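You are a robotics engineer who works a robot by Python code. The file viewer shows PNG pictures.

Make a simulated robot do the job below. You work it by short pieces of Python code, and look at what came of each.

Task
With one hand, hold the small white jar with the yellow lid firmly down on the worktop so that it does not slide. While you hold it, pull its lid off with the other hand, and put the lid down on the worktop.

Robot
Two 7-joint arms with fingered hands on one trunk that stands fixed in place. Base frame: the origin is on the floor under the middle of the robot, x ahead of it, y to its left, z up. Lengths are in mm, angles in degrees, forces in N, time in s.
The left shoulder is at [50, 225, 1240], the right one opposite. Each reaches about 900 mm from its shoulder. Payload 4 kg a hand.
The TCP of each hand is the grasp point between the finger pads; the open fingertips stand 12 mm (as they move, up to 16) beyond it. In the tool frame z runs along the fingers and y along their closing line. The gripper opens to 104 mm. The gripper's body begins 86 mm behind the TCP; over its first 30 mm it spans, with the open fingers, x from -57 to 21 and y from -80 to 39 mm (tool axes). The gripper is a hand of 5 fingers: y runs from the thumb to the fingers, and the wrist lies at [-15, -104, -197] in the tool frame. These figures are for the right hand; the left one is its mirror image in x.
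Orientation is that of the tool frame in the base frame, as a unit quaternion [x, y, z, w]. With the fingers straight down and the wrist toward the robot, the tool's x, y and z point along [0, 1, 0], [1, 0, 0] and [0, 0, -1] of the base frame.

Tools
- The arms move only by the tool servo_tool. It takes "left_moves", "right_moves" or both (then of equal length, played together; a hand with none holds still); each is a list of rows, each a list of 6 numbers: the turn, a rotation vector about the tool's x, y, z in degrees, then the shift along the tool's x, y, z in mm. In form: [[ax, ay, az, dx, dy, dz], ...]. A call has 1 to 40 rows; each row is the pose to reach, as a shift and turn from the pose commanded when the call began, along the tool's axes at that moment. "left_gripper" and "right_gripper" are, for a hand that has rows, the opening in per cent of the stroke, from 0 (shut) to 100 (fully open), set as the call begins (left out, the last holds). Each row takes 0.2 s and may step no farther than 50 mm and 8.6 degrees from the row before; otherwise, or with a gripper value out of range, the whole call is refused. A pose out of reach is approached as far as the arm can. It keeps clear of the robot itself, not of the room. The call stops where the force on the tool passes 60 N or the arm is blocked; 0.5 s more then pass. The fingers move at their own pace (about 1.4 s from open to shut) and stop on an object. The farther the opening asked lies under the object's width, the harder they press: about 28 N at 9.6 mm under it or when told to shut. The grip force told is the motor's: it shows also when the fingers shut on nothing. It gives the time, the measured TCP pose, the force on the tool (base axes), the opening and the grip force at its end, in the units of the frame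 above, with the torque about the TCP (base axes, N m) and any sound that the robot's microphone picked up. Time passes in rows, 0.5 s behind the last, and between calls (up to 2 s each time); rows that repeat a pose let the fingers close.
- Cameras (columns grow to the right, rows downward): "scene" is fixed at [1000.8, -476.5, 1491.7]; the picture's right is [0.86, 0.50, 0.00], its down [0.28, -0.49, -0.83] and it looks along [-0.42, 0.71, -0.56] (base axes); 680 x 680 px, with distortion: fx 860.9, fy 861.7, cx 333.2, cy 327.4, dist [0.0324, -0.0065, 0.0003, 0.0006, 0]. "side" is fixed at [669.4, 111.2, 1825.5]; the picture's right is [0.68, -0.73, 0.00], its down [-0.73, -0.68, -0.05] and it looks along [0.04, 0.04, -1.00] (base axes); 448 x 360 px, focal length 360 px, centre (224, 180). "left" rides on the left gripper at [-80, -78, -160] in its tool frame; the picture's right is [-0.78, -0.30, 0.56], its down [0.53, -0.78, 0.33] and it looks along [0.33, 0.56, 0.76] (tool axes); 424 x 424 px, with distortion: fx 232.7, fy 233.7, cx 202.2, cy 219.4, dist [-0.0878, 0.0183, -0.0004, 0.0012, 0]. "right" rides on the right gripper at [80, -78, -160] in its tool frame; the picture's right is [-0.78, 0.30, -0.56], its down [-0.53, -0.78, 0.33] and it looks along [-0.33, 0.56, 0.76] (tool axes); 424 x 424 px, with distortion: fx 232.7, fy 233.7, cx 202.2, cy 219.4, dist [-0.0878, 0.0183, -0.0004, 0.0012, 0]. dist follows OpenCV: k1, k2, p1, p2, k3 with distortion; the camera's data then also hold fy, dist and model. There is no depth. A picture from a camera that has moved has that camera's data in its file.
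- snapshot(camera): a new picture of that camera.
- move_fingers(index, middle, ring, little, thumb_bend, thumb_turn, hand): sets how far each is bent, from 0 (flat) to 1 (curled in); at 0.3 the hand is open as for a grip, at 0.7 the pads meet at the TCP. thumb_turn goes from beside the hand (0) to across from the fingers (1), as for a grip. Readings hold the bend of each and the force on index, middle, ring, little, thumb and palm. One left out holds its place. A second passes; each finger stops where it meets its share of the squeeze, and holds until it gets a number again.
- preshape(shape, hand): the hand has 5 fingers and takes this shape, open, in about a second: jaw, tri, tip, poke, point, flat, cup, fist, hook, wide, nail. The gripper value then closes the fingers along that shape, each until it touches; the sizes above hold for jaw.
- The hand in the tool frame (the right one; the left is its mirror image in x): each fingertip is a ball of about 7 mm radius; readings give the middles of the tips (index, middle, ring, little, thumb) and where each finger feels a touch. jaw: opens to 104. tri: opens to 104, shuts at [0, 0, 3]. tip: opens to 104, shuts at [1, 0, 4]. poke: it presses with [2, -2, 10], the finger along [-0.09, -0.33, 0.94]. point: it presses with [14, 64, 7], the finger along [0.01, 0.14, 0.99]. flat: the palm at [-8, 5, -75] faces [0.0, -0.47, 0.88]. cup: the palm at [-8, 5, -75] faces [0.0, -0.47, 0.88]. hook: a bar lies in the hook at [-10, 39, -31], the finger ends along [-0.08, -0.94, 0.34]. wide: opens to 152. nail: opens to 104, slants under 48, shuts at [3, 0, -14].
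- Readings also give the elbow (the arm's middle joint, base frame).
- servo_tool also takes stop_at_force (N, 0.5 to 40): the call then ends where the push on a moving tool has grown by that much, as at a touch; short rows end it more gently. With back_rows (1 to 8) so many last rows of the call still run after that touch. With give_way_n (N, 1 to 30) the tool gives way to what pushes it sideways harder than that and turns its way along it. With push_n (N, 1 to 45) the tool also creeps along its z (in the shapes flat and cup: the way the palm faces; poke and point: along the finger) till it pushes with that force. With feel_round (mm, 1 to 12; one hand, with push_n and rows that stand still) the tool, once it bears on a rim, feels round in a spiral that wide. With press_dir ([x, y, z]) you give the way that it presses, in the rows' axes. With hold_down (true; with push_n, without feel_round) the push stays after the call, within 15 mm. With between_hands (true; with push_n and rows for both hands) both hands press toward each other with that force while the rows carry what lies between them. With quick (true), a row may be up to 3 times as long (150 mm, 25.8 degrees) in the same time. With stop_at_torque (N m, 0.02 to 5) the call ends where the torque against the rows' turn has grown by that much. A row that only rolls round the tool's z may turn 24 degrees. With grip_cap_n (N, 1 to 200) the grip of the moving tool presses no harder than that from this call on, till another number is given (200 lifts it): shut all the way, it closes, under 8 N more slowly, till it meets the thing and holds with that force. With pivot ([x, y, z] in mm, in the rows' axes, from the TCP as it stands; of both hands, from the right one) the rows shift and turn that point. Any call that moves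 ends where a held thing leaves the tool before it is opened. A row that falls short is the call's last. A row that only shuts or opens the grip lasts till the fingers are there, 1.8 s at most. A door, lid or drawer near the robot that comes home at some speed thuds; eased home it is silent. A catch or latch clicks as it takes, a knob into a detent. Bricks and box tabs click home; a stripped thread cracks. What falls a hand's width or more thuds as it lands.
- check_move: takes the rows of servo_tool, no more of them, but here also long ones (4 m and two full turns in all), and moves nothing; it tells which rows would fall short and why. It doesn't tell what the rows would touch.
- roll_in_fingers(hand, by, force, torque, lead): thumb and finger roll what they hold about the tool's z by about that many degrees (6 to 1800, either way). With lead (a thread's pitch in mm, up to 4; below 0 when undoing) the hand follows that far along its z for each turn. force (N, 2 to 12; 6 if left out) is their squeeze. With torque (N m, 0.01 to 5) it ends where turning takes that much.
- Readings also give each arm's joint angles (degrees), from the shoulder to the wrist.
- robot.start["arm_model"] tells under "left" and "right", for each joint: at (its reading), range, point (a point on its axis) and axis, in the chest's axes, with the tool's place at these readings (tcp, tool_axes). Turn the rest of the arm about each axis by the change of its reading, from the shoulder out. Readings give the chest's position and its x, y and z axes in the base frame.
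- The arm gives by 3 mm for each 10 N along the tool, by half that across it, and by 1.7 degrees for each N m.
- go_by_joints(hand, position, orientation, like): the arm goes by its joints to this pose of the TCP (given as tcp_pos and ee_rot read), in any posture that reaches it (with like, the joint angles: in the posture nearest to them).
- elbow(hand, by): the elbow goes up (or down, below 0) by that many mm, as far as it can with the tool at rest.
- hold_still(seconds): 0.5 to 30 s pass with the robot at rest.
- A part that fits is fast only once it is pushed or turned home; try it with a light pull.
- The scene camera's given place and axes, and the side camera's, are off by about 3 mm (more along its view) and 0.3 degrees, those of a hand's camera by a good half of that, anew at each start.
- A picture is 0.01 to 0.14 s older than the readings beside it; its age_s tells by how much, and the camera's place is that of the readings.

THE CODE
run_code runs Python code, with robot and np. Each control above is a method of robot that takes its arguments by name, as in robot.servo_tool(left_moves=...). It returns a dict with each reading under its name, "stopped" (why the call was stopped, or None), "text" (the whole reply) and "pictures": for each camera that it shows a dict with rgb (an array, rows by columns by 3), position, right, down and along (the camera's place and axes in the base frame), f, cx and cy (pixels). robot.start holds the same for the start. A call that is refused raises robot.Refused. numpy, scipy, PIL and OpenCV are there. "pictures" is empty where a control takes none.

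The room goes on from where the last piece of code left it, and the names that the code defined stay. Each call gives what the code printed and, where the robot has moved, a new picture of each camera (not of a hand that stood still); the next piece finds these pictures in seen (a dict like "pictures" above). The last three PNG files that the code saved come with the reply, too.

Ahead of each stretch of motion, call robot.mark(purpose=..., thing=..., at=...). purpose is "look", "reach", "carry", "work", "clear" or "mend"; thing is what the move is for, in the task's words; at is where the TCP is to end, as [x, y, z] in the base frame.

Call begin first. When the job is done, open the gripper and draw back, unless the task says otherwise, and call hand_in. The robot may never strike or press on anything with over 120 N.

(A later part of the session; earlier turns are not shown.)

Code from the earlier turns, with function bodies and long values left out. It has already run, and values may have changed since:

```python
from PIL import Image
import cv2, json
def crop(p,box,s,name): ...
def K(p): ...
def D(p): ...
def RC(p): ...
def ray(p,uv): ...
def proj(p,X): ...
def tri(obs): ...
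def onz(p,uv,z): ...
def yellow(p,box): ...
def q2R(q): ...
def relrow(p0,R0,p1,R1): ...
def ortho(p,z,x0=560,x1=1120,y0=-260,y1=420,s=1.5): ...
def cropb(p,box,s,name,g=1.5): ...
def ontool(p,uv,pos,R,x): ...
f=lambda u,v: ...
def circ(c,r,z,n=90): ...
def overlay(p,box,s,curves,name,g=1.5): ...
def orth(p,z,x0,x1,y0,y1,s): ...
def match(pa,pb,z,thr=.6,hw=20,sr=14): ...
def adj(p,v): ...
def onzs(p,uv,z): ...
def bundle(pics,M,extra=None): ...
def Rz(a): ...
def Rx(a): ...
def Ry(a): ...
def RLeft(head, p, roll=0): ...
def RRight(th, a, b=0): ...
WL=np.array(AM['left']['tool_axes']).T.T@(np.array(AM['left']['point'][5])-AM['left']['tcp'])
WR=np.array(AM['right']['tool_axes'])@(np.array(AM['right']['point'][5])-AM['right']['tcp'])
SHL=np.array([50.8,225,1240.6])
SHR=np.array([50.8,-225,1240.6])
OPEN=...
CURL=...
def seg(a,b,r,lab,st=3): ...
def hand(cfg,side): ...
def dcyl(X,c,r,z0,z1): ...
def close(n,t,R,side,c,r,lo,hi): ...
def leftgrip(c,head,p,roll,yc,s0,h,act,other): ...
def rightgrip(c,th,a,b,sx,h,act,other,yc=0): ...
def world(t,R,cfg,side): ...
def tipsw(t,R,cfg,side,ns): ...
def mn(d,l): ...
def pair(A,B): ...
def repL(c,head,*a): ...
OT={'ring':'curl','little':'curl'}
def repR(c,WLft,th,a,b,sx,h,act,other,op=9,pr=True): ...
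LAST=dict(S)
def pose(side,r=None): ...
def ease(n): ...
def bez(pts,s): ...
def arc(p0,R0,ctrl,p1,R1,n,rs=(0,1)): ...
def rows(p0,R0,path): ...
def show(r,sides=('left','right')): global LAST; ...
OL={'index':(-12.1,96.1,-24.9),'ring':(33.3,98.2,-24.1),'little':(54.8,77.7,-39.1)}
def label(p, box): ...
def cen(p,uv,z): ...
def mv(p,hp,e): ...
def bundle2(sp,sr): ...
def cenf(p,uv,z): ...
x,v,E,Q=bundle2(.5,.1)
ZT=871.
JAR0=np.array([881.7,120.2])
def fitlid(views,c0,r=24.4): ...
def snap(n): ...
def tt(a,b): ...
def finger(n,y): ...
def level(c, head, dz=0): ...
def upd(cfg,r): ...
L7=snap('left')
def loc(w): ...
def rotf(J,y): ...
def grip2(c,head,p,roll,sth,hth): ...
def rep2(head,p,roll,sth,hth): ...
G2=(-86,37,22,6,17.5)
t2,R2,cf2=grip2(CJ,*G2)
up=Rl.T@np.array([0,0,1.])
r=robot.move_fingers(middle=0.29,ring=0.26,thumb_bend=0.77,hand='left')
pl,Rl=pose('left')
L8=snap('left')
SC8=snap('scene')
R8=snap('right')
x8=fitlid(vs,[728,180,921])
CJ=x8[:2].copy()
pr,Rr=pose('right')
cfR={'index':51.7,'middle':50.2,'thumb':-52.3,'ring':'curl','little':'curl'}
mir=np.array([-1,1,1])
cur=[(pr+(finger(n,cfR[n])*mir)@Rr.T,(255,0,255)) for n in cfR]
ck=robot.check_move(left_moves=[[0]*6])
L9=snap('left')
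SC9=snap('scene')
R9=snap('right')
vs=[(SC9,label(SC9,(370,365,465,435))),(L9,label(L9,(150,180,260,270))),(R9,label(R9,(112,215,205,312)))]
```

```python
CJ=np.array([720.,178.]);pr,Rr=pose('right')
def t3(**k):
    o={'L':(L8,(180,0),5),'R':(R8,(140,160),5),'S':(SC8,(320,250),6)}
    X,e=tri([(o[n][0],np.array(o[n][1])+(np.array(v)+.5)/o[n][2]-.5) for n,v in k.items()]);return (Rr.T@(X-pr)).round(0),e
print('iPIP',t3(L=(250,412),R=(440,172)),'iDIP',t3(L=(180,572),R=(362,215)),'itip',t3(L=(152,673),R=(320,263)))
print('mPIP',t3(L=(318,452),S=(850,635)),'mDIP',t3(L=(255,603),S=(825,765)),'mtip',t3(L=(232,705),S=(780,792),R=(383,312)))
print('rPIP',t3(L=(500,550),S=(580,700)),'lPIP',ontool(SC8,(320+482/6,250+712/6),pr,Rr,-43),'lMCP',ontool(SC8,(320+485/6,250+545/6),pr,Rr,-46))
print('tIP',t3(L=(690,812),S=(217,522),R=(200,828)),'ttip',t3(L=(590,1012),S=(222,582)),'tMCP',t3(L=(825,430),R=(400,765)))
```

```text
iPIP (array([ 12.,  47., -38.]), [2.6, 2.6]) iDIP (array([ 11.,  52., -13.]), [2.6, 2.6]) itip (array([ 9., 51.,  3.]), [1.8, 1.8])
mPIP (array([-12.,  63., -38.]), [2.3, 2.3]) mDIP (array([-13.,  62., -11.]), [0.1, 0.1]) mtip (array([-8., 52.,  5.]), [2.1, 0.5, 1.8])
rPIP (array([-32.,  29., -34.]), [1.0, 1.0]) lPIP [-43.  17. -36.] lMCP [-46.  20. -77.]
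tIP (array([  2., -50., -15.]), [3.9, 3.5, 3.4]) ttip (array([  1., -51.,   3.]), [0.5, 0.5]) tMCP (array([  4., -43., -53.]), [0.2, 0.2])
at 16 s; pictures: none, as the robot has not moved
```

```python
OPEN['index']=[(-14,30,-80),(-12,48,-38),(-10.5,52,-13),(-8,51.7,3.8)]
OPEN['middle']=[(8,32,-78),(11,61,-38),(11,59.5,-11),(8,50.2,4.1)]
OPEN['thumb']=[(-5,-35,-97),(-4,-43,-52),(-2,-50,-17),(0,-52.3,3.3)]
CURL['ring']=[(28,27,-79),(31,28,-35),(28,1,-37),(25,-7.4,-55)]
CURL['little']=[(46,20,-79),(44,17,-40),(41,-4,-45),(38,-8,-62)]
def leftgrip(c,head,p,roll,yc,s0,h,act,other,rc=28.7):
    R=RLeft(head,p,roll);f=Rz(head);t=np.r_[c,ZT+h]-f@np.array([s0,yc,0]);cfg=dict(other)
    def cl(n,lo,hi):
        ys=np.linspace(lo,hi,60);d=[np.hypot(*((t+R@finger(n,y)[3])[:2]-c))-rc-7 for y in ys]
        for i in range(59):
            if d[i]>0>=d[i+1]: return ys[i]+(ys[i+1]-ys[i])*d[i]/(d[i]-d[i+1])
        raise ValueError
    for n in act: cfg[n]=cl(n,80,-10)
    cfg['thumb']=cl('thumb',-80,10);return t,R,cfg
def ev3(head,p,roll,yc,s0,h,full=False):
    t,R,cf=leftgrip(CJ,head,p,roll,yc,s0,h,['index','middle'],OT);W=world(t,R,cf,'left');X,rr,l=W
    tp={n:t+R@finger(n,cf[n])[3] for n in ('index','middle','thumb')}
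    az={n:np.degrees(np.arctan2(*(v[:2]-CJ)[::-1])) for n,v in tp.items()}
    opp=np.mean([(az[n]-az['thumb'])%360-180 for n in ('index','middle')])
    dl=dcyl(X,CJ,35.3,ZT+43.5,ZT+52.5)-rr
    o=dict(lidI=dl[np.char.startswith(l,'index')].min(),lidT=dl[np.char.startswith(l,'thumb')].min(),table=(X[:,2]-rr-ZT).min(),plug=min((dcyl(X,(672,230),8,ZT,ZT+27)-rr).min(),(dcyl(X,(672,230),24,ZT,ZT+11)-rr).min()),opp=opp,
      far=min(np.linalg.norm(np.r_[JAR0,0]+Rz(a)@(t+R@WL-np.r_[CJ,0])-SHL) for a in range(15,65,2)),hi=tp['index'][2]-ZT,hm=tp['middle'][2]-ZT,ht=tp['thumb'][2]-ZT,yi=cf['index'],yt=cf['thumb'])
    return (o,W,t,R,cf) if full else o
res=[]
for p in (34,38,42,46):
  for roll in (0,4,8):
    for yc in (-15,-8,0):
      for s0 in (6,10,14):
        try:
            o=ev3(-76,p,roll,yc,s0,25);dh=max(4-o['table'],11-o['hm']);o=ev3(-76,p,roll,yc,s0,25+dh)
        except ValueError: continue
        if o['opp']<24: res.append((min(o['lidI'],o['lidT']),(p,roll,yc,s0,round(25+dh,1)),o))
for a in sorted(res,key=lambda a:-a[0])[:22]: print(a[1],{k:round(float(v),1) for k,v in a[2].items()})
```

```text
(42, 4, -15, 10, np.float64(19.3)) {'lidI': 1.3, 'lidT': 0.7, 'table': 4.0, 'plug': 14.3, 'opp': 21.4, 'far': 686.6, 'hi': 22.6, 'hm': 11.3, 'ht': 13.3, 'yi': 20.9, 'yt': -50.2}
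(38, 4, -15, 10, np.float64(21.8)) {'lidI': 0.6, 'lidT': 0.9, 'table': 4.0, 'plug': 13.6, 'opp': 20.7, 'far': 683.5, 'hi': 25.8, 'hm': 13.8, 'ht': 16.1, 'yi': 20.9, 'yt': -50.3}
(42, 4, -8, 10, np.float64(19.4)) {'lidI': -0.5, 'lidT': 1.9, 'table': 4.0, 'plug': 8.9, 'opp': 19.6, 'far': 683.2, 'hi': 22.9, 'hm': 11.3, 'ht': 13.4, 'yi': 27.9, 'yt': -43.4}
(34, 4, -15, 10, np.float64(25.9)) {'lidI': -0.8, 'lidT': 0.0, 'table': 4.0, 'plug': 14.5, 'opp': 20.1, 'far': 680.7, 'hi': 30.6, 'hm': 17.8, 'ht': 20.4, 'yi': 21.0, 'yt': -50.3}
(46, 4, -15, 10, np.float64(19.1)) {'lidI': 0.8, 'lidT': -0.8, 'table': 4.0, 'plug': 15.5, 'opp': 22.2, 'far': 689.8, 'hi': 21.7, 'hm': 11.3, 'ht': 13.0, 'yi': 20.8, 'yt': -50.2}
(38, 8, -15, 10, np.float64(21.2)) {'lidI': -0.8, 'lidT': 3.9, 'table': 4.0, 'plug': 9.8, 'opp': 20.9, 'far': 683.5, 'hi': 26.7, 'hm': 14.5, 'ht': 12.0, 'yi': 21.3, 'yt': -50.8}
(38, 4, -8, 10, np.float64(21.8)) {'lidI': -0.9, 'lidT': 2.0, 'table': 4.0, 'plug': 8.4, 'opp': 18.8, 'far': 680.2, 'hi': 26.1, 'hm': 13.7, 'ht': 16.1, 'yi': 27.9, 'yt': -43.4}
(46, 4, -8, 10, np.float64(19.3)) {'lidI': -1.0, 'lidT': 0.5, 'table': 4.0, 'plug': 10.9, 'opp': 20.5, 'far': 686.2, 'hi': 22.1, 'hm': 11.3, 'ht': 13.1, 'yi': 27.8, 'yt': -43.4}
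(38, 0, -8, 10, np.float64(23.0)) {'lidI': 0.4, 'lidT': -1.0, 'table': 4.0, 'plug': 8.7, 'opp': 18.8, 'far': 680.6, 'hi': 25.3, 'hm': 13.1, 'ht': 20.3, 'yi': 27.7, 'yt': -43.1}
(42, 0, 0, 10, np.float64(21.3)) {'lidI': -1.1, 'lidT': 0.2, 'table': 4.0, 'plug': 4.3, 'opp': 19.2, 'far': 680.0, 'hi': 23.0, 'hm': 11.3, 'ht': 18.1, 'yi': 35.7, 'yt': -35.1}
(38, 0, 0, 10, np.float64(23.0)) {'lidI': -1.1, 'lidT': 0.4, 'table': 4.0, 'plug': 2.4, 'opp': 18.4, 'far': 676.9, 'hi': 25.4, 'hm': 13.0, 'ht': 20.1, 'yi': 35.7, 'yt': -35.2}
(38, 4, -15, 6, np.float64(21.8)) {'lidI': -0.5, 'lidT': -1.1, 'table': 4.0, 'plug': 14.4, 'opp': 7.7, 'far': 686.7, 'hi': 25.8, 'hm': 13.7, 'ht': 16.1, 'yi': 20.7, 'yt': -50.8}
(42, 0, -8, 10, np.float64(21.2)) {'lidI': 0.8, 'lidT': -1.3, 'table': 4.0, 'plug': 9.9, 'opp': 19.6, 'far': 684.0, 'hi': 22.8, 'hm': 11.3, 'ht': 18.2, 'yi': 27.7, 'yt': -43.1}
(42, 8, -15, 10, np.float64(21.4)) {'lidI': -1.4, 'lidT': 2.3, 'table': 4.0, 'plug': 13.2, 'opp': 21.6, 'far': 685.0, 'hi': 26.2, 'hm': 14.8, 'ht': 12.0, 'yi': 21.2, 'yt': -50.8}
(42, 4, -15, 6, np.float64(19.3)) {'lidI': 0.1, 'lidT': -1.5, 'table': 4.0, 'plug': 14.6, 'opp': 8.4, 'far': 689.9, 'hi': 22.6, 'hm': 11.3, 'ht': 13.4, 'yi': 20.7, 'yt': -50.8}
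(46, 0, 0, 10, np.float64(21.2)) {'lidI': -1.6, 'lidT': -0.9, 'table': 4.0, 'plug': 7.9, 'opp': 20.1, 'far': 683.6, 'hi': 22.2, 'hm': 11.3, 'ht': 17.8, 'yi': 35.7, 'yt': -35.1}
(42, 4, -8, 6, np.float64(19.3)) {'lidI': -1.7, 'lidT': 0.1, 'table': 4.0, 'plug': 8.3, 'opp': 6.6, 'far': 686.4, 'hi': 22.8, 'hm': 11.3, 'ht': 13.3, 'yi': 27.6, 'yt': -43.9}
(34, 8, -15, 10, np.float64(24.6)) {'lidI': -1.7, 'lidT': 3.5, 'table': 4.0, 'plug': 10.0, 'opp': 20.2, 'far': 681.5, 'hi': 30.8, 'hm': 17.8, 'ht': 15.6, 'yi': 21.4, 'yt': -50.8}
(46, 8, -15, 10, np.float64(21.6)) {'lidI': -1.8, 'lidT': 0.7, 'table': 4.0, 'plug': 14.8, 'opp': 22.4, 'far': 687.5, 'hi': 25.7, 'hm': 15.1, 'ht': 12.0, 'yi': 21.1, 'yt': -50.7}
(34, 4, -15, 6, np.float64(25.9)) {'lidI': -1.8, 'lidT': -1.8, 'table': 4.0, 'plug': 14.6, 'opp': 7.1, 'far': 684.0, 'hi': 30.6, 'hm': 17.8, 'ht': 20.4, 'yi': 20.8, 'yt': -50.8}
(38, 8, -15, 6, np.float64(21.3)) {'lidI': -2.0, 'lidT': 1.9, 'table': 4.0, 'plug': 11.1, 'opp': 7.9, 'far': 686.6, 'hi': 26.7, 'hm': 14.6, 'ht': 12.0, 'yi': 21.1, 'yt': -51.3}
(34, 0, -8, 10, np.float64(27.1)) {'lidI': -1.0, 'lidT': -2.0, 'table': 4.0, 'plug': 8.6, 'opp': 18.0, 'far': 677.3, 'hi': 30.1, 'hm': 17.2, 'ht': 24.6, 'yi': 27.7, 'yt': -43.1}
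at 16 s; pictures: none, as the robot has not moved
```

```python
for a in [(-76,40,4,-12,10,20.3),(-76,42,4,-13,11,19.3),(-82,41,4,-13,11,19.8),(-70,41,4,-13,11,19.8)]:
    o,W,t,R,cf=ev3(*a,full=True);print(a,{k:round(float(v),1) for k,v in o.items()})
    for th in (0,6,12,18):
        repR(CJ,W,th,14,0,4,54,['index','middle'],OT,op=8)
```

```text
(-76, 40, 4, -12, 10, 20.3) {'lidI': 0.4, 'lidT': 1.4, 'table': 4.5, 'plug': 12.2, 'opp': 20.1, 'far': 683.6, 'hi': 24.0, 'hm': 12.2, 'ht': 14.4, 'yi': 23.9, 'yt': -47.3}
   R (0, 14, 0, 4, 54) reach 670.0 [(np.float64(5.2), 'index2', 'index1'), (np.float64(7.4), 'cam', 'cam'), (np.float64(7.4), 'cam', 'cam')] [np.float64(50.4), np.float64(46.6), np.float64(49.6)]
   R (6, 14, 0, 4, 54) reach 671.0 [(np.float64(2.2), 'index2', 'index1'), (np.float64(6.2), 'index2', 'index1'), (np.float64(10.6), 'cam', 'cam')] [np.float64(50.4), np.float64(46.6), np.float64(49.6)]
   R (12, 14, 0, 4, 54) reach 674.0 [(np.float64(-0.9), 'index2', 'index1'), (np.float64(2.8), 'index2', 'index1'), (np.float64(15.6), 'cam', 'cam')] [np.float64(50.4), np.float64(46.6), np.float64(49.6)]
   R (18, 14, 0, 4, 54) reach 678.0 [(np.float64(-4.0), 'index2', 'index1'), (np.float64(-0.9), 'index2', 'index1'), (np.float64(21.9), 'cam', 'cam')] [np.float64(50.4), np.float64(46.6), np.float64(49.6)]
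(-76, 42, 4, -13, 11, 19.3) {'lidI': 1.1, 'lidT': 1.5, 'table': 4.0, 'plug': 13.5, 'opp': 24.1, 'far': 684.9, 'hi': 22.6, 'hm': 11.3, 'ht': 13.3, 'yi': 22.9, 'yt': -48.1}
   R (0, 14, 0, 4, 54) reach 670.0 [(np.float64(2.5), 'cam', 'cam'), (np.float64(2.5), 'cam', 'cam'), (np.float64(2.5), 'cam', 'cam')] [np.float64(50.4), np.float64(46.6), np.float64(49.6)]
   R (6, 14, 0, 4, 54) reach 671.0 [(np.float64(3.1), 'index2', 'index1'), (np.float64(5.4), 'cam', 'cam'), (np.float64(5.4), 'cam', 'cam')] [np.float64(50.4), np.float64(46.6), np.float64(49.6)]
   R (12, 14, 0, 4, 54) reach 674.0 [(np.float64(-0.1), 'index2', 'index1'), (np.float64(3.4), 'index2', 'index1'), (np.float64(10.1), 'cam', 'cam')] [np.float64(50.4), np.float64(46.6), np.float64(49.6)]
   R (18, 14, 0, 4, 54) reach 678.0 [(np.float64(-3.2), 'index2', 'index1'), (np.float64(-0.3), 'index2', 'index1'), (np.float64(16.3), 'cam', 'cam')] [np.float64(50.4), np.float64(46.6), np.float64(49.6)]
(-82, 41, 4, -13, 11, 19.8) {'lidI': 1.1, 'lidT': 1.6, 'table': 4.5, 'plug': 11.8, 'opp': 23.9, 'far': 684.0, 'hi': 23.3, 'hm': 11.8, 'ht': 13.9, 'yi': 22.9, 'yt': -48.1}
   R (0, 14, 0, 4, 54) reach 670.0 [(np.float64(3.0), 'index2', 'index1'), (np.float64(7.0), 'index2', 'index1'), (np.float64(8.2), 'cam', 'cam')] [np.float64(50.4), np.float64(46.6), np.float64(49.6)]
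   R (6, 14, 0, 4, 54) reach 671.0 [(np.float64(-0.1), 'index2', 'index1'), (np.float64(3.4), 'index2', 'index1'), (np.float64(13.2), 'cam', 'cam')] [np.float64(50.4), np.float64(46.6), np.float64(49.6)]
   R (12, 14, 0, 4, 54) reach 674.0 [(np.float64(-3.2), 'index2', 'index1'), (np.float64(-0.3), 'index2', 'index1'), (np.float64(19.4), 'cam', 'cam')] [np.float64(50.4), np.float64(46.6), np.float64(49.6)]
   R (18, 14, 0, 4, 54) reach 678.0 [(np.float64(-6.1), 'index2', 'index1'), (np.float64(-4.2), 'index2', 'index1'), (np.float64(26.6), 'cam', 'cam')] [np.float64(50.4), np.float64(46.6), np.float64(49.6)]
(-70, 41, 4, -13, 11, 19.8) {'lidI': 1.1, 'lidT': 1.6, 'table': 4.5, 'plug': 6.8, 'opp': 23.9, 'far': 684.0, 'hi': 23.3, 'hm': 11.8, 'ht': 13.9, 'yi': 22.9, 'yt': -48.1}
   R (0, 14, 0, 4, 54) reach 670.0 [(np.float64(3.9), 'cam', 'cam'), (np.float64(3.9), 'cam', 'cam'), (np.float64(3.9), 'cam', 'cam')] [np.float64(50.4), np.float64(46.6), np.float64(49.6)]
   R (6, 14, 0, 4, 54) reach 671.0 [(np.float64(5.0), 'cam', 'cam'), (np.float64(5.0), 'cam', 'cam'), (np.float64(5.0), 'cam', 'cam')] [np.float64(50.4), np.float64(46.6), np.float64(49.6)]
   R (12, 14, 0, 4, 54) reach 674.0 [(np.float64(3.0), 'index2', 'index1'), (np.float64(7.0), 'index2', 'index1'), (np.float64(8.2), 'cam', 'cam')] [np.float64(50.4), np.float64(46.6), np.float64(49.6)]
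   R (18, 14, 0, 4, 54) reach 678.0 [(np.float64(-0.1), 'index2', 'index1'), (np.float64(3.4), 'index2', 'index1'), (np.float64(13.2), 'cam', 'cam')] [np.float64(50.4), np.float64(46.6), np.float64(49.6)]
at 16 s; pictures: none, as the robot has not moved
```

```python
from scipy.optimize import minimize
def joint(v,pr_=False):
    head,p,roll,yc,s0,h,th,a,sx=v
    try: o,W,t,R,cf=ev3(head,p,roll,yc,s0,h,full=True)
    except ValueError: return 100
    q=repR(CJ,W,th,a,0,sx,53.5,['index','middle'],OT,op=8,pr=pr_)
    tr,Rr_,_=rightgrip(CJ,th,a,0,sx,53.5,['index','middle'],OT);rch=np.linalg.norm(tr+Rr_@WR-SHR)
    m=np.array([(o['lidI']+1)*1.5,(o['lidT']+1)*1.5,o['table']-1,o['hm']-8,o['plug']-4,min(q[0][0],q[1][0])-1,(q[2][0]-14)/2,(27-o['opp'])/2,675-rch,(21-a),(10-sx),(yc+17),(688-o['far'])])
    if pr_: print({k:round(float(x),1) for k,x in o.items()},m.round(1))
    return np.log(np.exp(-m).sum())
v0=np.array([-76,38,6,-10,10,22,0,17,5.])
s=minimize(joint,v0,method='Nelder-Mead',options=dict(maxfev=350,initial_simplex=np.vstack([v0,v0+np.diag([5,3,3,4,2,1.5,-5,2,2])])))
print(s.x.round(1));joint(s.x,True)
```

```text
[-81.7  39.5   3.9 -11.9  10.2  20.   -1.2  17.5   6.3]
   R (np.float64(-1.2470585835360333), np.float64(17.540012852878228), 0, np.float64(6.279215143335735), 53.5) reach 664.0 [(np.float64(4.9), 'index2', 'index1'), (np.float64(9.0), 'index2', 'index1'), (np.float64(21.3), 'cam', 'cam')] [np.float64(50.5), np.float64(45.7), np.float64(49.2)]
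{'lidI': 0.7, 'lidT': 1.8, 'table': 3.7, 'plug': 11.9, 'opp': 20.6, 'far': 683.3, 'hi': 23.7, 'hm': 11.8, 'ht': 14.3, 'yi': 24.0, 'yt': -47.2} [ 2.6  4.2  2.7  3.8  7.9  3.9  3.7  3.2 11.3  3.5  3.7  5.1  4.7]
at 16 s; pictures: none, as the robot has not moved
```

```python
G3=(-82,39.5,4,-12,10,20.8)
o,W3,t3_,R3,cf3=ev3(*G3,full=True)
tb=t3_-R3@np.array([0,0,42.])-Rz(-82)@np.array([0,15,0])
pr,Rr=pose('right');WRh=world(pr,Rr,{**OT,'index':51.7,'middle':50.2,'thumb':-52.3},'right')
def clr(t,R,cf):
    W=world(t,R,cf,'left');X,rr,l=W
    return 'jar',mn(np.minimum(dcyl(X,CJ,35.3,ZT+43.5,ZT+52.5),dcyl(X,CJ,31.5,ZT,ZT+44))-rr,l),'table',mn(X[:,2]-rr-ZT,l),'plug',mn(np.minimum(dcyl(X,(672,230),8,ZT,ZT+27),dcyl(X,(672,230),24,ZT,ZT+11))-rr,l),'right',[str(x)[:6] for x in pair(W,WRh)]
pl,Rl=pose('left');pl=pl-[0,0,3]
cfa={**OL,'ring':64.,'middle':68.,'thumb':-38.}
print(clr(pl,Rl,cfa))
pb=arc(pl,Rl,[pl-Rl@np.array([0,0,25.])],tb,R3,4)
for t,R in pb: print(clr(t,R,cfa))
print('sweep')
for y in (45,25,5): print(clr(tb,R3,{'index':58.,'middle':59.,'ring':float(y),'little':float(y),'thumb':-59.}))
cfo={**OT,'index':57.,'middle':59.,'thumb':-59.}
print('in')
for t,R in arc(tb,R3,[t3_-R3@np.array([0,0,28.])],t3_,R3,5): print(clr(t,R,cfo))
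print(t3_,tb)
```

```text
('jar', '6.4(middle2)', 'table', '-1.6(thumb2)', 'plug', '11.4(thumb0)', 'right', ['31.063', 'index1', 'index2'])
('jar', '7.3(middle2)', 'table', '5.5(thumb2)', 'plug', '12.8(thumb1)', 'right', ['35.294', 'index1', 'index2'])
('jar', '14.2(middle2)', 'table', '17.5(thumb2)', 'plug', '13.1(thumb2)', 'right', ['47.017', 'index1', 'index2'])
('jar', '16.2(thumb2)', 'table', '22.9(ring2)', 'plug', '11.8(thumb2)', 'right', ['61.881', 'index1', 'index2'])
('jar', '14.3(thumb2)', 'table', '25.1(ring2)', 'plug', '10.8(thumb2)', 'right', ['65.395', 'cam', 'cam'])
sweep
('jar', '21.4(index2)', 'table', '18.3(little2)', 'plug', '17.9(thumb2)', 'right', ['57.009', 'index1', 'index2'])
('jar', '18.8(ring2)', 'table', '13.4(little2)', 'plug', '17.9(thumb2)', 'right', ['57.009', 'index1', 'index2'])
('jar', '15.9(ring2)', 'table', '12.0(little2)', 'plug', '14.6(ring2)', 'right', ['57.009', 'index1', 'index2'])
in
('jar', '21.9(index2)', 'table', '28.4(little0)', 'plug', '15.4(thumb2)', 'right', ['56.139', 'index1', 'index2'])
('jar', '20.1(thumb2)', 'table', '22.6(little0)', 'plug', '12.9(thumb2)', 'right', ['55.501', 'index1', 'index2'])
('jar', '13.5(thumb1)', 'table', '15.1(little0)', 'plug', '10.4(thumb1)', 'right', ['55.218', 'index1', 'index2'])
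('jar', '9.2(thumb1)', 'table', '8.3(little0)', 'plug', '10.7(thumb1)', 'right', ['53.512', 'index0', 'index2'])
('jar', '7.6(thumb1)', 'table', '4.5(little0)', 'plug', '11.1(thumb1)', 'right', ['52.706', 'index0', 'index2'])
[730.49148582 189.5727579  891.8       ] [709.28168255 219.3186412  918.45020816]
at 16 s; pictures: none, as the robot has not moved
```

```python
robot.mark(purpose='mend',thing='small white jar',at=tb.round(0).tolist())
r=robot.move_fingers(middle=0.24,thumb_bend=0.54,hand='left');show(r,['left'])
ff=r['left_finger forces']
if ff[1]<1 and r['left_fingertips'][4][1]<-20:
    pl,Rl=pose('left')
    pc=pl.copy();pc[2]=min(pl[2],889.5)
    rw=rows(pc,Rl,arc(pc,Rl,[pc-Rl@np.array([0,0,25.])],tb,R3,4))
    r=robot.servo_tool(left_moves=rw);show(r,['left'])
    r=robot.preshape(shape='tri',hand='left');show(r,['left'])
```

```text
time_s: 17.1
left_tcp_pos: [697.5, 180.1, 894.0]
left_ee_rot: [0.66, 0.611, -0.21, 0.383]
left_wrist_force: [3.0, 1.5, 8.2]
left_mean force: [2.22, 1.05, 7.8]
left_ft_torque: [0.04, 0.05, 0.0]
left_finger_gap: 108.8
left_gripper_force: 4.6
left_shape: fingers
left_bend: [0.0, 0.24, 0.26, 0.0, 0.33, 1.0]
left_finger forces: [0.0, 0.1, 0.1, 0.0, 8.3, 0.0]
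left_fingertips: [[-12.1, 96.1, -24.9], [11.4, 68.9, 1.5], [26.6, 64.7, -0.7], [54.8, 77.7, -39.1], [8.0, -23.6, 4.2]]
left_touch: [-, -, -, -, [14.2, -23.2, 11.9]]
left_joint angles: [73.2, 42.7, -108.8, 68.3, 49.8, 15.5, 87.0]
left_elbow: [306.4, 448.5, 1157.3]
rows 4 max step 16.5 3.8
time_s: 18.4
left_tcp_pos: [710.3, 218.1, 918.7]
left_ee_rot: [0.606, 0.672, -0.256, 0.34]
left_wrist_force: [1.1, -0.2, 0.0]
left_ft_torque: [-0.01, -0.01, -0.02]
left_finger_gap: 123.0
left_gripper_force: 0.0
left_shape: fingers
left_bend: [0.0, 0.24, 0.26, 0.0, 0.11, 1.0]
left_finger forces: [0.0, 0.0, 0.0, 0.0, 0.1, 0.0]
left_fingertips: [[-12.1, 96.1, -24.9], [11.4, 68.9, 1.5], [26.6, 64.7, -0.7], [54.8, 77.7, -39.1], [11.5, -36.0, 2.2]]
left_joint angles: [88.3, 41.6, -128.4, 68.4, 48.8, 15.0, 109.3]
left_elbow: [321.0, 443.9, 1220.3]
left joints allow a turn about the tool's z of: [60.0, -20.0]
time_s: 19.3
left_tcp_pos: [710.4, 217.7, 918.8]
left_ee_rot: [0.606, 0.672, -0.256, 0.34]
left_wrist_force: [-0.2, -0.7, 0.7]
left_ft_torque: [0.0, -0.04, -0.01]
left_finger_gap: 103.4
left_gripper_force: 0.0
left_shape: tri
left_bend: [0.29, 0.3, 0.94, 0.92, 0.26, 0.98]
left_finger forces: [0.1, 0.0, 0.1, 0.0, 0.1, 0.0]
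left_fingertips: [[-9.2, 60.3, 2.2], [8.7, 58.9, 4.2], [24.0, -7.6, -52.6], [36.7, -7.7, -54.2], [0.6, -58.9, 1.5]]
left_joint angles: [88.3, 41.6, -128.4, 68.4, 48.8, 15.0, 109.2]
left_elbow: [321.0, 443.9, 1220.3]
at 19 s; pictures: scene, left, side
```

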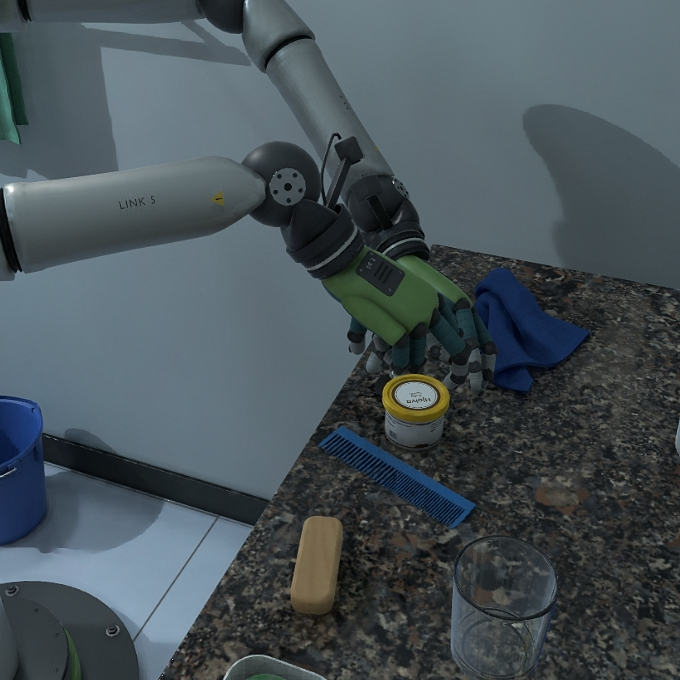

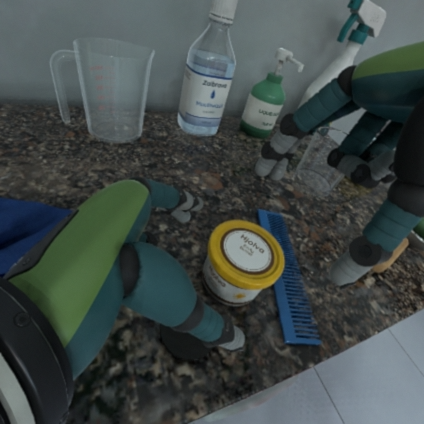

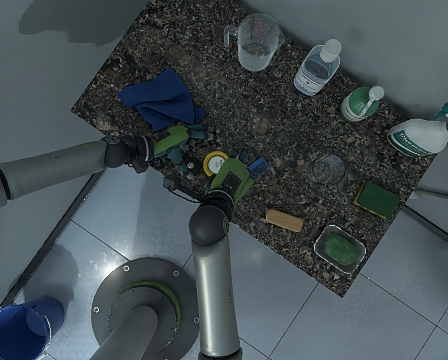

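```python
def lidnow(boxes,c0):
    vs=[]
    for n,b in boxes.items():
        p=snap(n);vs.append((p,label(p,b)))
    return fitlid(vs,c0)
x=lidnow({'scene':(370,365,465,435),'left':(200,212,295,298),'right':(112,215,205,312)},[720,178,921]);CJ=x[:2].copy()
o,W3,t3_,R3,cf3=ev3(*G3,full=True);print(t3_)
pl,Rl=pose('left')
rw=rows(pl,Rl,arc(pl,Rl,[t3_-R3@np.array([0,0,28.])],t3_,R3,5))
robot.mark(purpose='reach',thing='small white jar',at=t3_.round(0).tolist())
r=robot.servo_tool(left_moves=rw);show(r,['left'])
pl,Rl=pose('left');print([(Rz(-82).T@(pl+Rl@np.array(w)-np.r_[CJ,ZT])).round(1) for w in r['left_fingertips']])
```

```text
centre [720.7 178.4 921.7] tilt [ 0.3 -0.4] r 24.4 rms 0.41
[731.15957438 189.96553916 891.8       ]
rows 5 max step 12.3 0.1
time_s: 20.6
left_tcp_pos: [729.8, 190.4, 890.4]
left_ee_rot: [0.604, 0.673, -0.254, 0.342]
left_wrist_force: [0.0, 0.0, -0.3]
left_ft_torque: [0.01, 0.01, -0.03]
left_finger_gap: 101.0
left_gripper_force: 0.0
left_shape: tri
left_bend: [0.31, 0.3, 0.95, 0.96, 0.32, 0.97]
left_finger forces: [0.1, 0.0, 0.0, 0.0, 0.0, 0.1]
left_fingertips: [[-8.9, 57.0, 3.0], [8.7, 58.9, 4.2], [24.4, -6.2, -54.7], [37.1, -8.7, -62.0], [0.8, -59.8, 1.5]]
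left_joint angles: [83.0, 35.3, -125.9, 60.5, 50.0, 15.4, 109.1]
left_elbow: [342.3, 414.6, 1190.7]
left joints allow a turn about the tool's z of: [40.0, -20.0]
[array([-2.7, 67.2, 28.4]), array([-13.1,  70.1,  14.2]), array([-68.3,   3.3,  35.1]), array([-82. ,   1.1,  29.8]), array([ -9.9, -48.8,  13.6])]
at 21 s; pictures: scene, left, side
```

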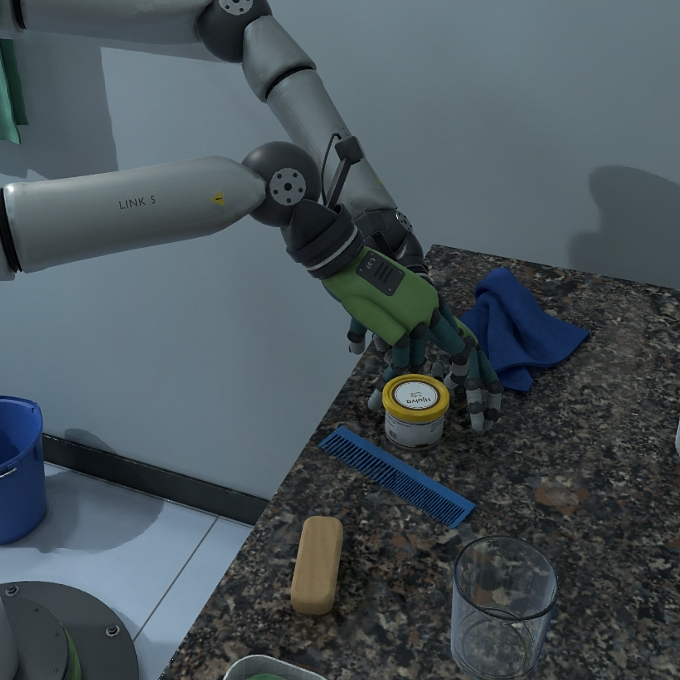

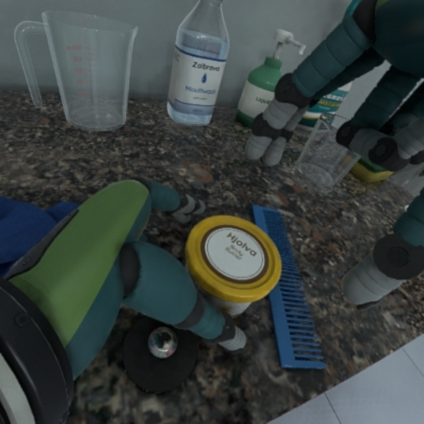

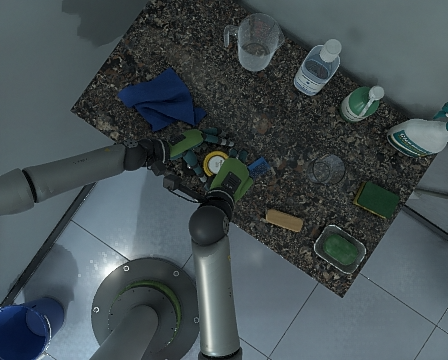

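```python
r=robot.servo_tool(left_moves=[[0]*6],left_gripper=0);show(r,['left'])
x=lidnow({'scene':(370,365,465,435),'left':(165,195,295,310),'right':(105,205,205,315)},[720,178,921])
pl,Rl=pose('left')
def lj(w): d=Rz(-82).T@(pl+Rl@np.array(w)-np.r_[x[:2],ZT]);return d.round(1).tolist(),np.hypot(*d[:2]).round(1)
print([lj(w) for w in r['left_fingertips']]);print([lj(w) for w in r.get('left_touch',[]) if w is not None])
```

```text
time_s: 24.6
left_tcp_pos: [730.1, 189.7, 892.5]
left_ee_rot: [0.604, 0.673, -0.254, 0.342]
left_wrist_force: [0.1, 0.0, 0.2]
left_mean force: [-0.02, -0.16, 0.23]
left_ft_torque: [0.04, -0.03, 0.0]
left_finger_gap: 76.3
left_gripper_force: 28.2
left_shape: tri
left_bend: [0.48, 0.56, 1.0, 1.0, 0.35, 0.99]
left_finger forces: [0.0, 17.0, 0.0, 0.1, 15.4, 0.1]
left_fingertips: [[-8.0, 32.0, 7.1], [9.3, 25.1, 5.6], [25.8, -5.7, -63.7], [37.2, -6.6, -70.1], [-1.9, -41.1, 5.0]]
left_touch: [-, [5.6, 21.2, 9.9], -, -, [-0.7, -35.9, 6.6]]
left_joint angles: [83.1, 35.5, -125.6, 60.8, 50.0, 15.2, 108.9]
left_elbow: [340.2, 413.7, 1190.6]
left joints allow a turn about the tool's z of: [40.0, -20.0]
centre [728.1 176.1 923.4] tilt [2.5 0.1] r 24.5 rms 0.55
[([-2.7, 35.7, 25.4], np.float64(35.8)), ([-14.8, 29.7, 12.6], np.float64(33.2)), ([-78.7, -3.4, 41.8], np.float64(78.7)), ([-90.9, -4.0, 37.1], np.float64(90.9)), ([-8.0, -37.0, 16.8], np.float64(37.8))]
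[([-9.2, 25.8, 12.4], np.float64(27.4)), ([-7.6, -31.6, 15.3], np.float64(32.5))]
at 25 s; pictures: scene, left, side
```

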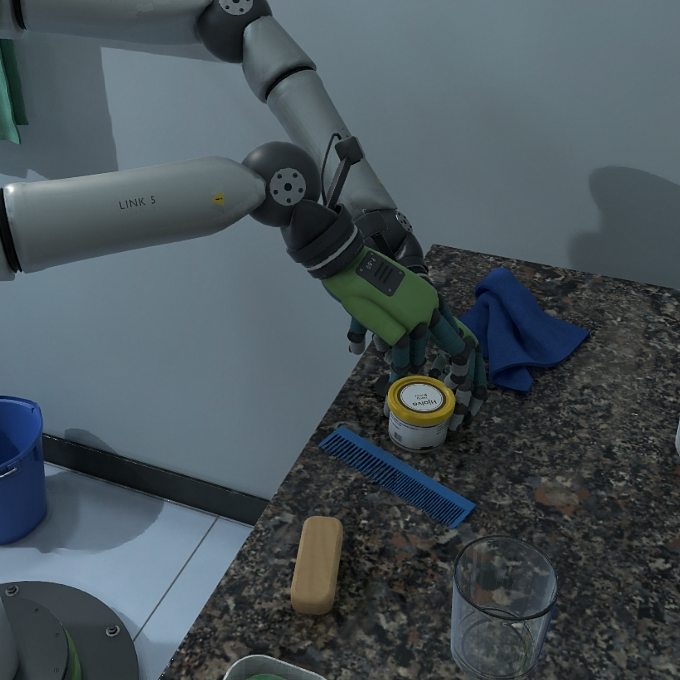

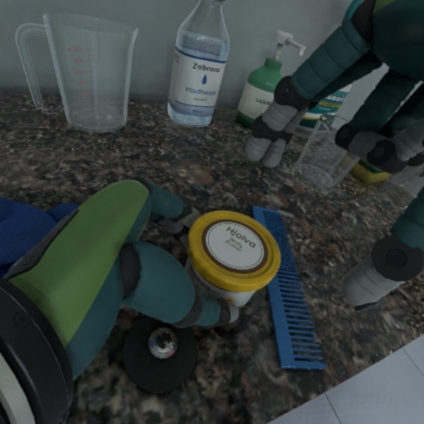

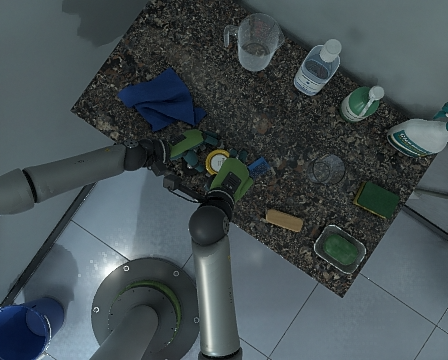

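```python
pl,Rl=pose('left');dn=Rl.T@np.array([0,0,-1.])
robot.mark(purpose='work',thing='small white jar',at=pl.round(0).tolist())
r=robot.servo_tool(left_moves=[[0]*6]*6,push_n=12,press_dir=[float(v) for v in dn],hold_down=True);show(r,['left'])
x=lidnow({'scene':(370,365,465,435),'left':(165,195,295,310),'right':(105,205,205,315)},[720,178,921])
pl,Rl=pose('left')
print([lj(w) for w in r['left_fingertips']]);print([lj(w) for w in r.get('left_touch',[]) if w is not None])
L9=snap('left');SC9=snap('scene');R9=snap('right')
cropb(L9,(110,150,330,370),4,'a.png',1.6)
cropb(SC9,(350,320,520,470),6,'b.png',1.6)
cropb(R9,(30,160,250,360),5,'c.png',1.9)
```

```text
time_s: 26.4
left_tcp_pos: [730.9, 191.0, 884.0]
left_ee_rot: [0.603, 0.674, -0.254, 0.343]
left_wrist_force: [1.4, 0.4, 6.0]
left_mean force: [-0.85, 1.05, 5.43]
left_ft_torque: [0.02, 0.08, 0.01]
left_finger_gap: 9.6
left_gripper_force: 28.0
left_shape: tri
left_bend: [0.7, 0.76, 1.0, 1.0, 0.67, 1.0]
left_finger forces: [0.1, 6.7, 0.0, 0.1, 0.0, 0.0]
left_fingertips: [[-8.0, 11.7, 0.4], [10.3, -10.5, -3.7], [24.8, -5.5, -66.0], [37.3, -6.6, -69.9], [-4.6, 5.7, -5.8]]
left_touch: [-, [14.2, -13.0, 3.2], -, -, -]
left_joint angles: [81.8, 34.7, -125.4, 59.0, 49.9, 16.0, 108.9]
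left_elbow: [341.6, 408.5, 1186.1]
left joints allow a turn about the tool's z of: [40.0, -20.0]
stopped in row 6 (left hand): the held thing left the tool; the commanded pose is now the measured one
centre [736.7 137.3 911. ] tilt [-29.4   0.4] r 31.1 rms 2.12
[([-48.6, 13.0, 19.7], np.float64(50.3)), ([-63.3, -8.4, 6.7], np.float64(63.9)), ([-120.6, -5.7, 35.5], np.float64(120.7)), ([-131.6, -6.4, 28.3], np.float64(131.7)), ([-55.5, 6.9, 20.6], np.float64(56.0))]
[([-60.5, -10.4, -0.9], np.float64(61.4))]
at 29 s; pictures: scene, left, side, a.png, b.png, c.png
```

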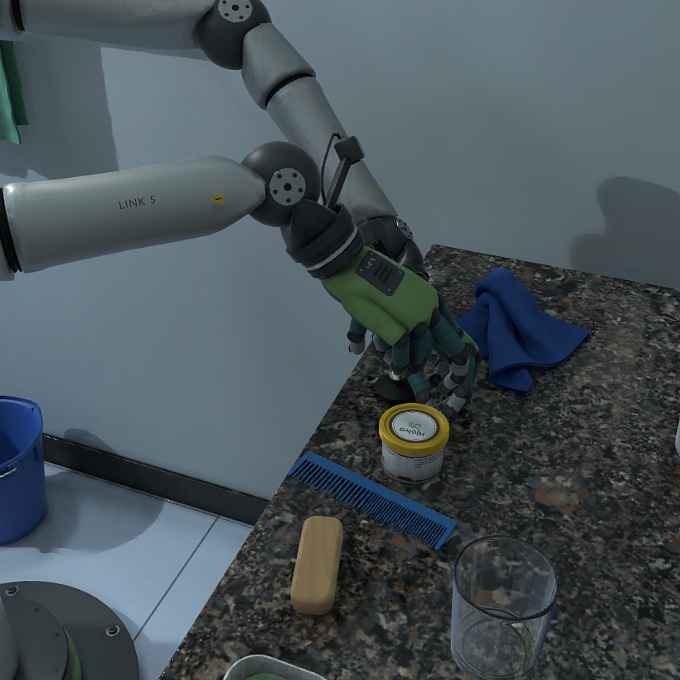

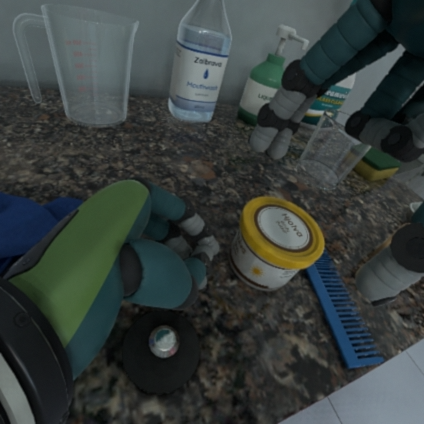

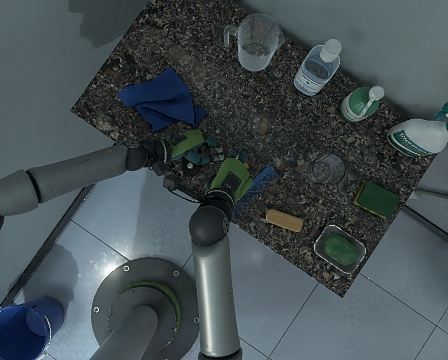

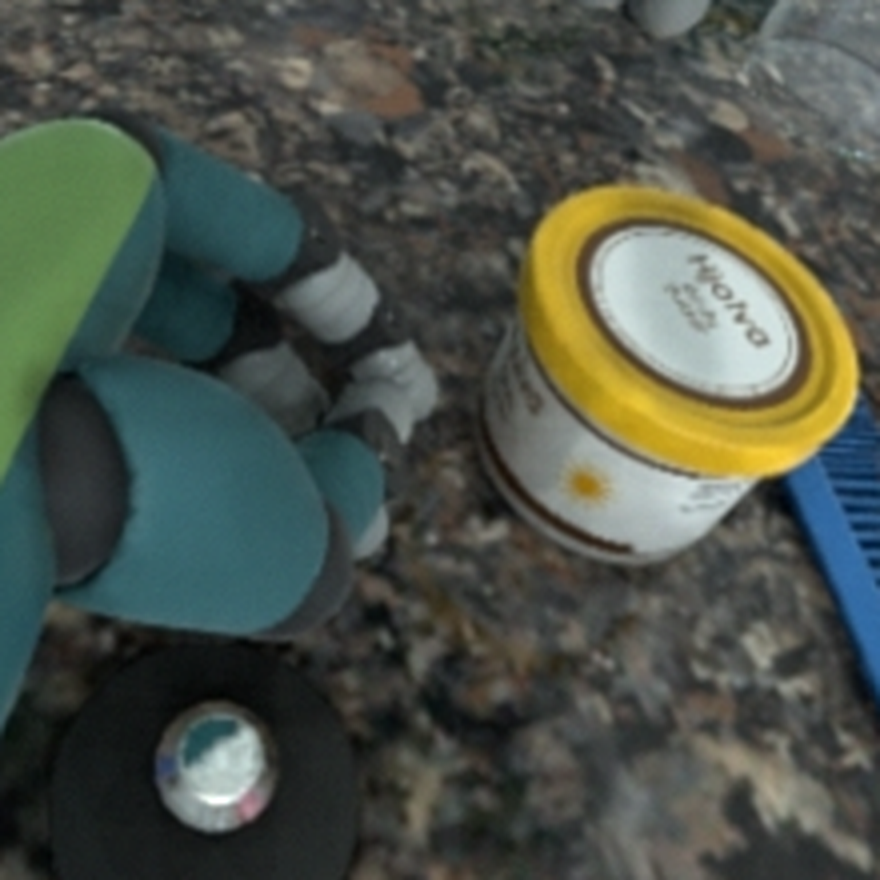

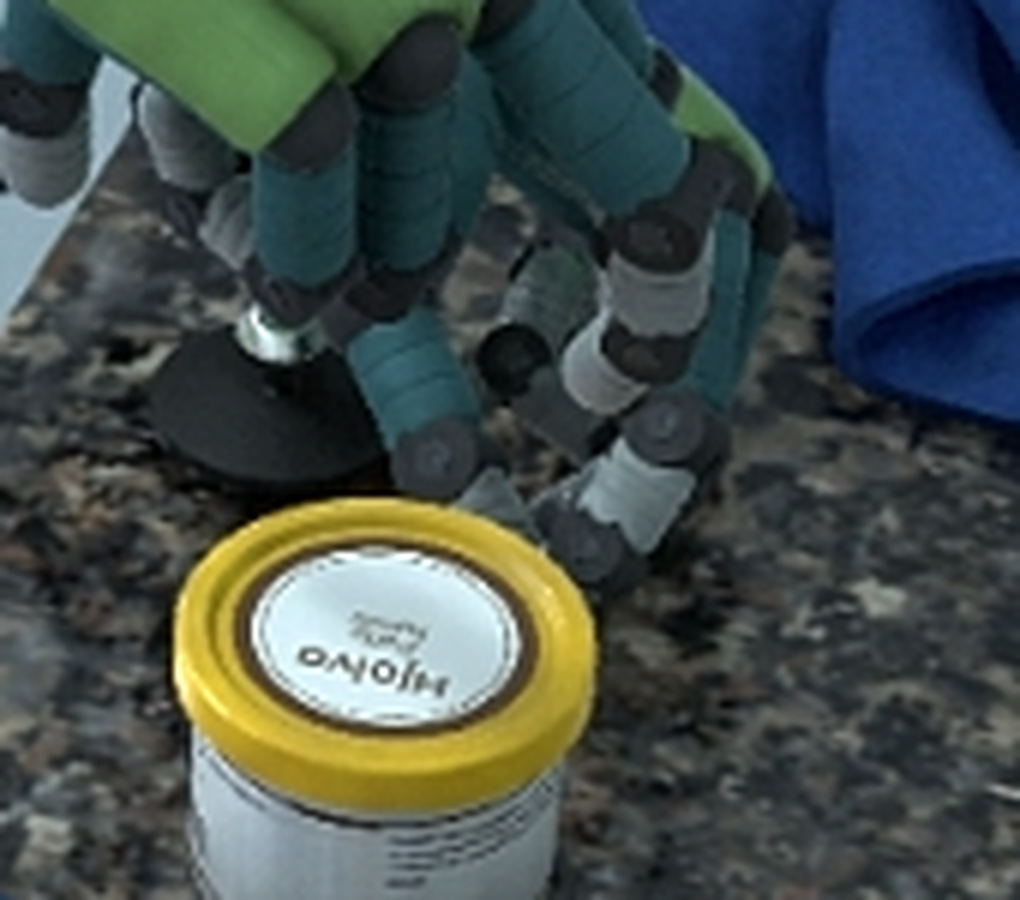

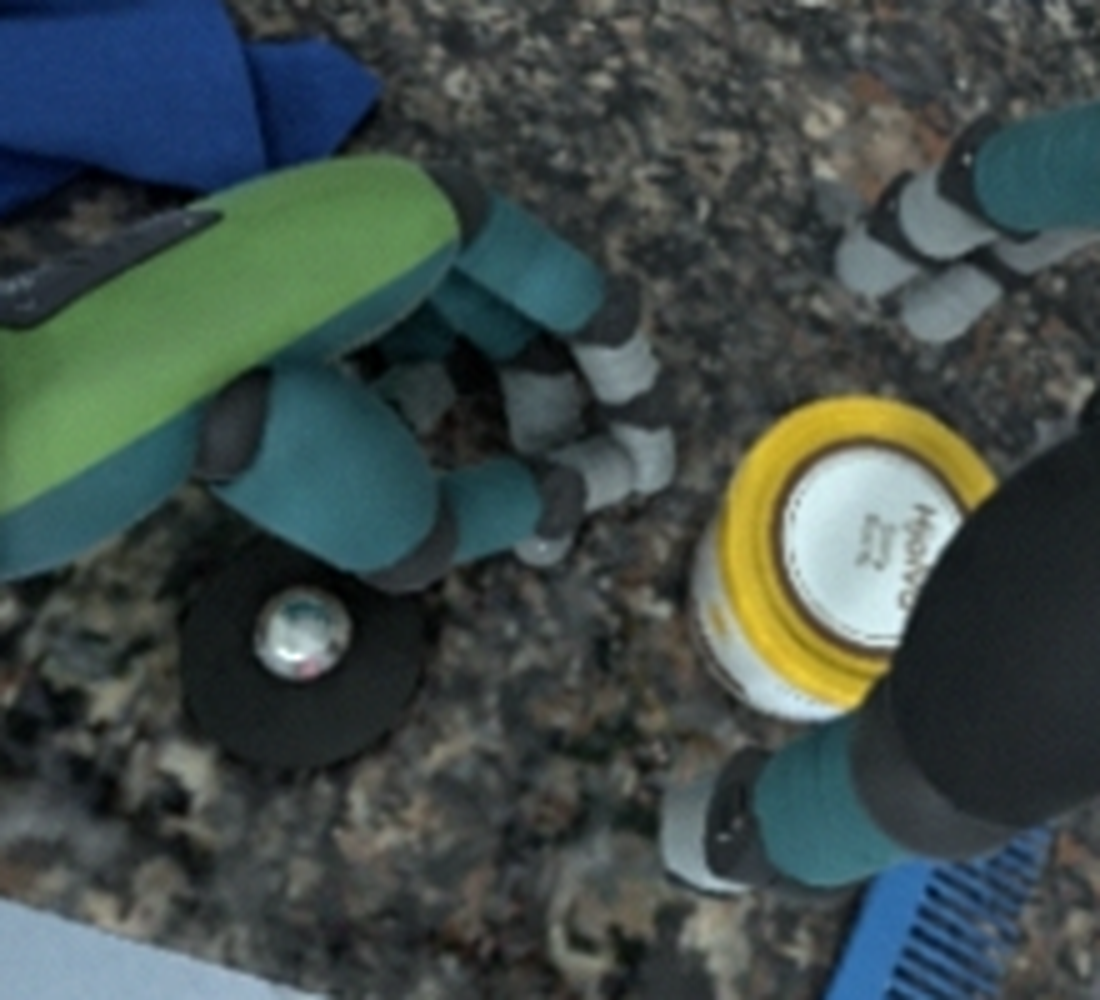

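```python
x=lidnow({'scene':(370,395,460,465),'left':(232,188,335,278)},[735,125,921]);CJ=x[:2].copy()
SD9=snap('side')
Image.fromarray(ortho(SC9,ZT+3,600,950,-160,280,2.4)).save('a.png')
Image.fromarray(ortho(SD9,ZT+3,600,950,-160,280,2.4)).save('b.png')
def combc(p,box):
    h=cv2.cvtColor(p['rgb'],cv2.COLOR_RGB2HSV);m=((h[...,0]>98)&(h[...,0]<112)&(h[...,1]>150)&(h[...,2]>50));mm=np.zeros_like(m);mm[box[1]:box[3],box[0]:box[2]]=1
    v,u=np.nonzero(m&mm);X=onzs(p,np.c_[u,v],ZT+3)[:,:2];rc=cv2.minAreaRect(X.astype(np.float32));return np.round(rc[0],1),np.round(rc[1],1),round(rc[2],1),cv2.boxPoints(rc).round(0).tolist()
print(combc(Q['scene'],(300,415,490,540)));print(combc(SC9,(280,440,470,560)))
```

```text
centre [740.9 133.2 922. ] tilt [-0.2 -1. ] r 24.3 rms 0.26
(array([732.4, 107.9]), array([ 40.4, 175.3]), 78.4, [[642.0, 106.0], [814.0, 71.0], [822.0, 110.0], [651.0, 145.0]])
(array([727.3,  66.9]), array([ 41.8, 173.6]), 85.8, [[639.0, 52.0], [812.0, 40.0], [815.0, 81.0], [642.0, 94.0]])
at 31 s; pictures: a.png, b.png
```

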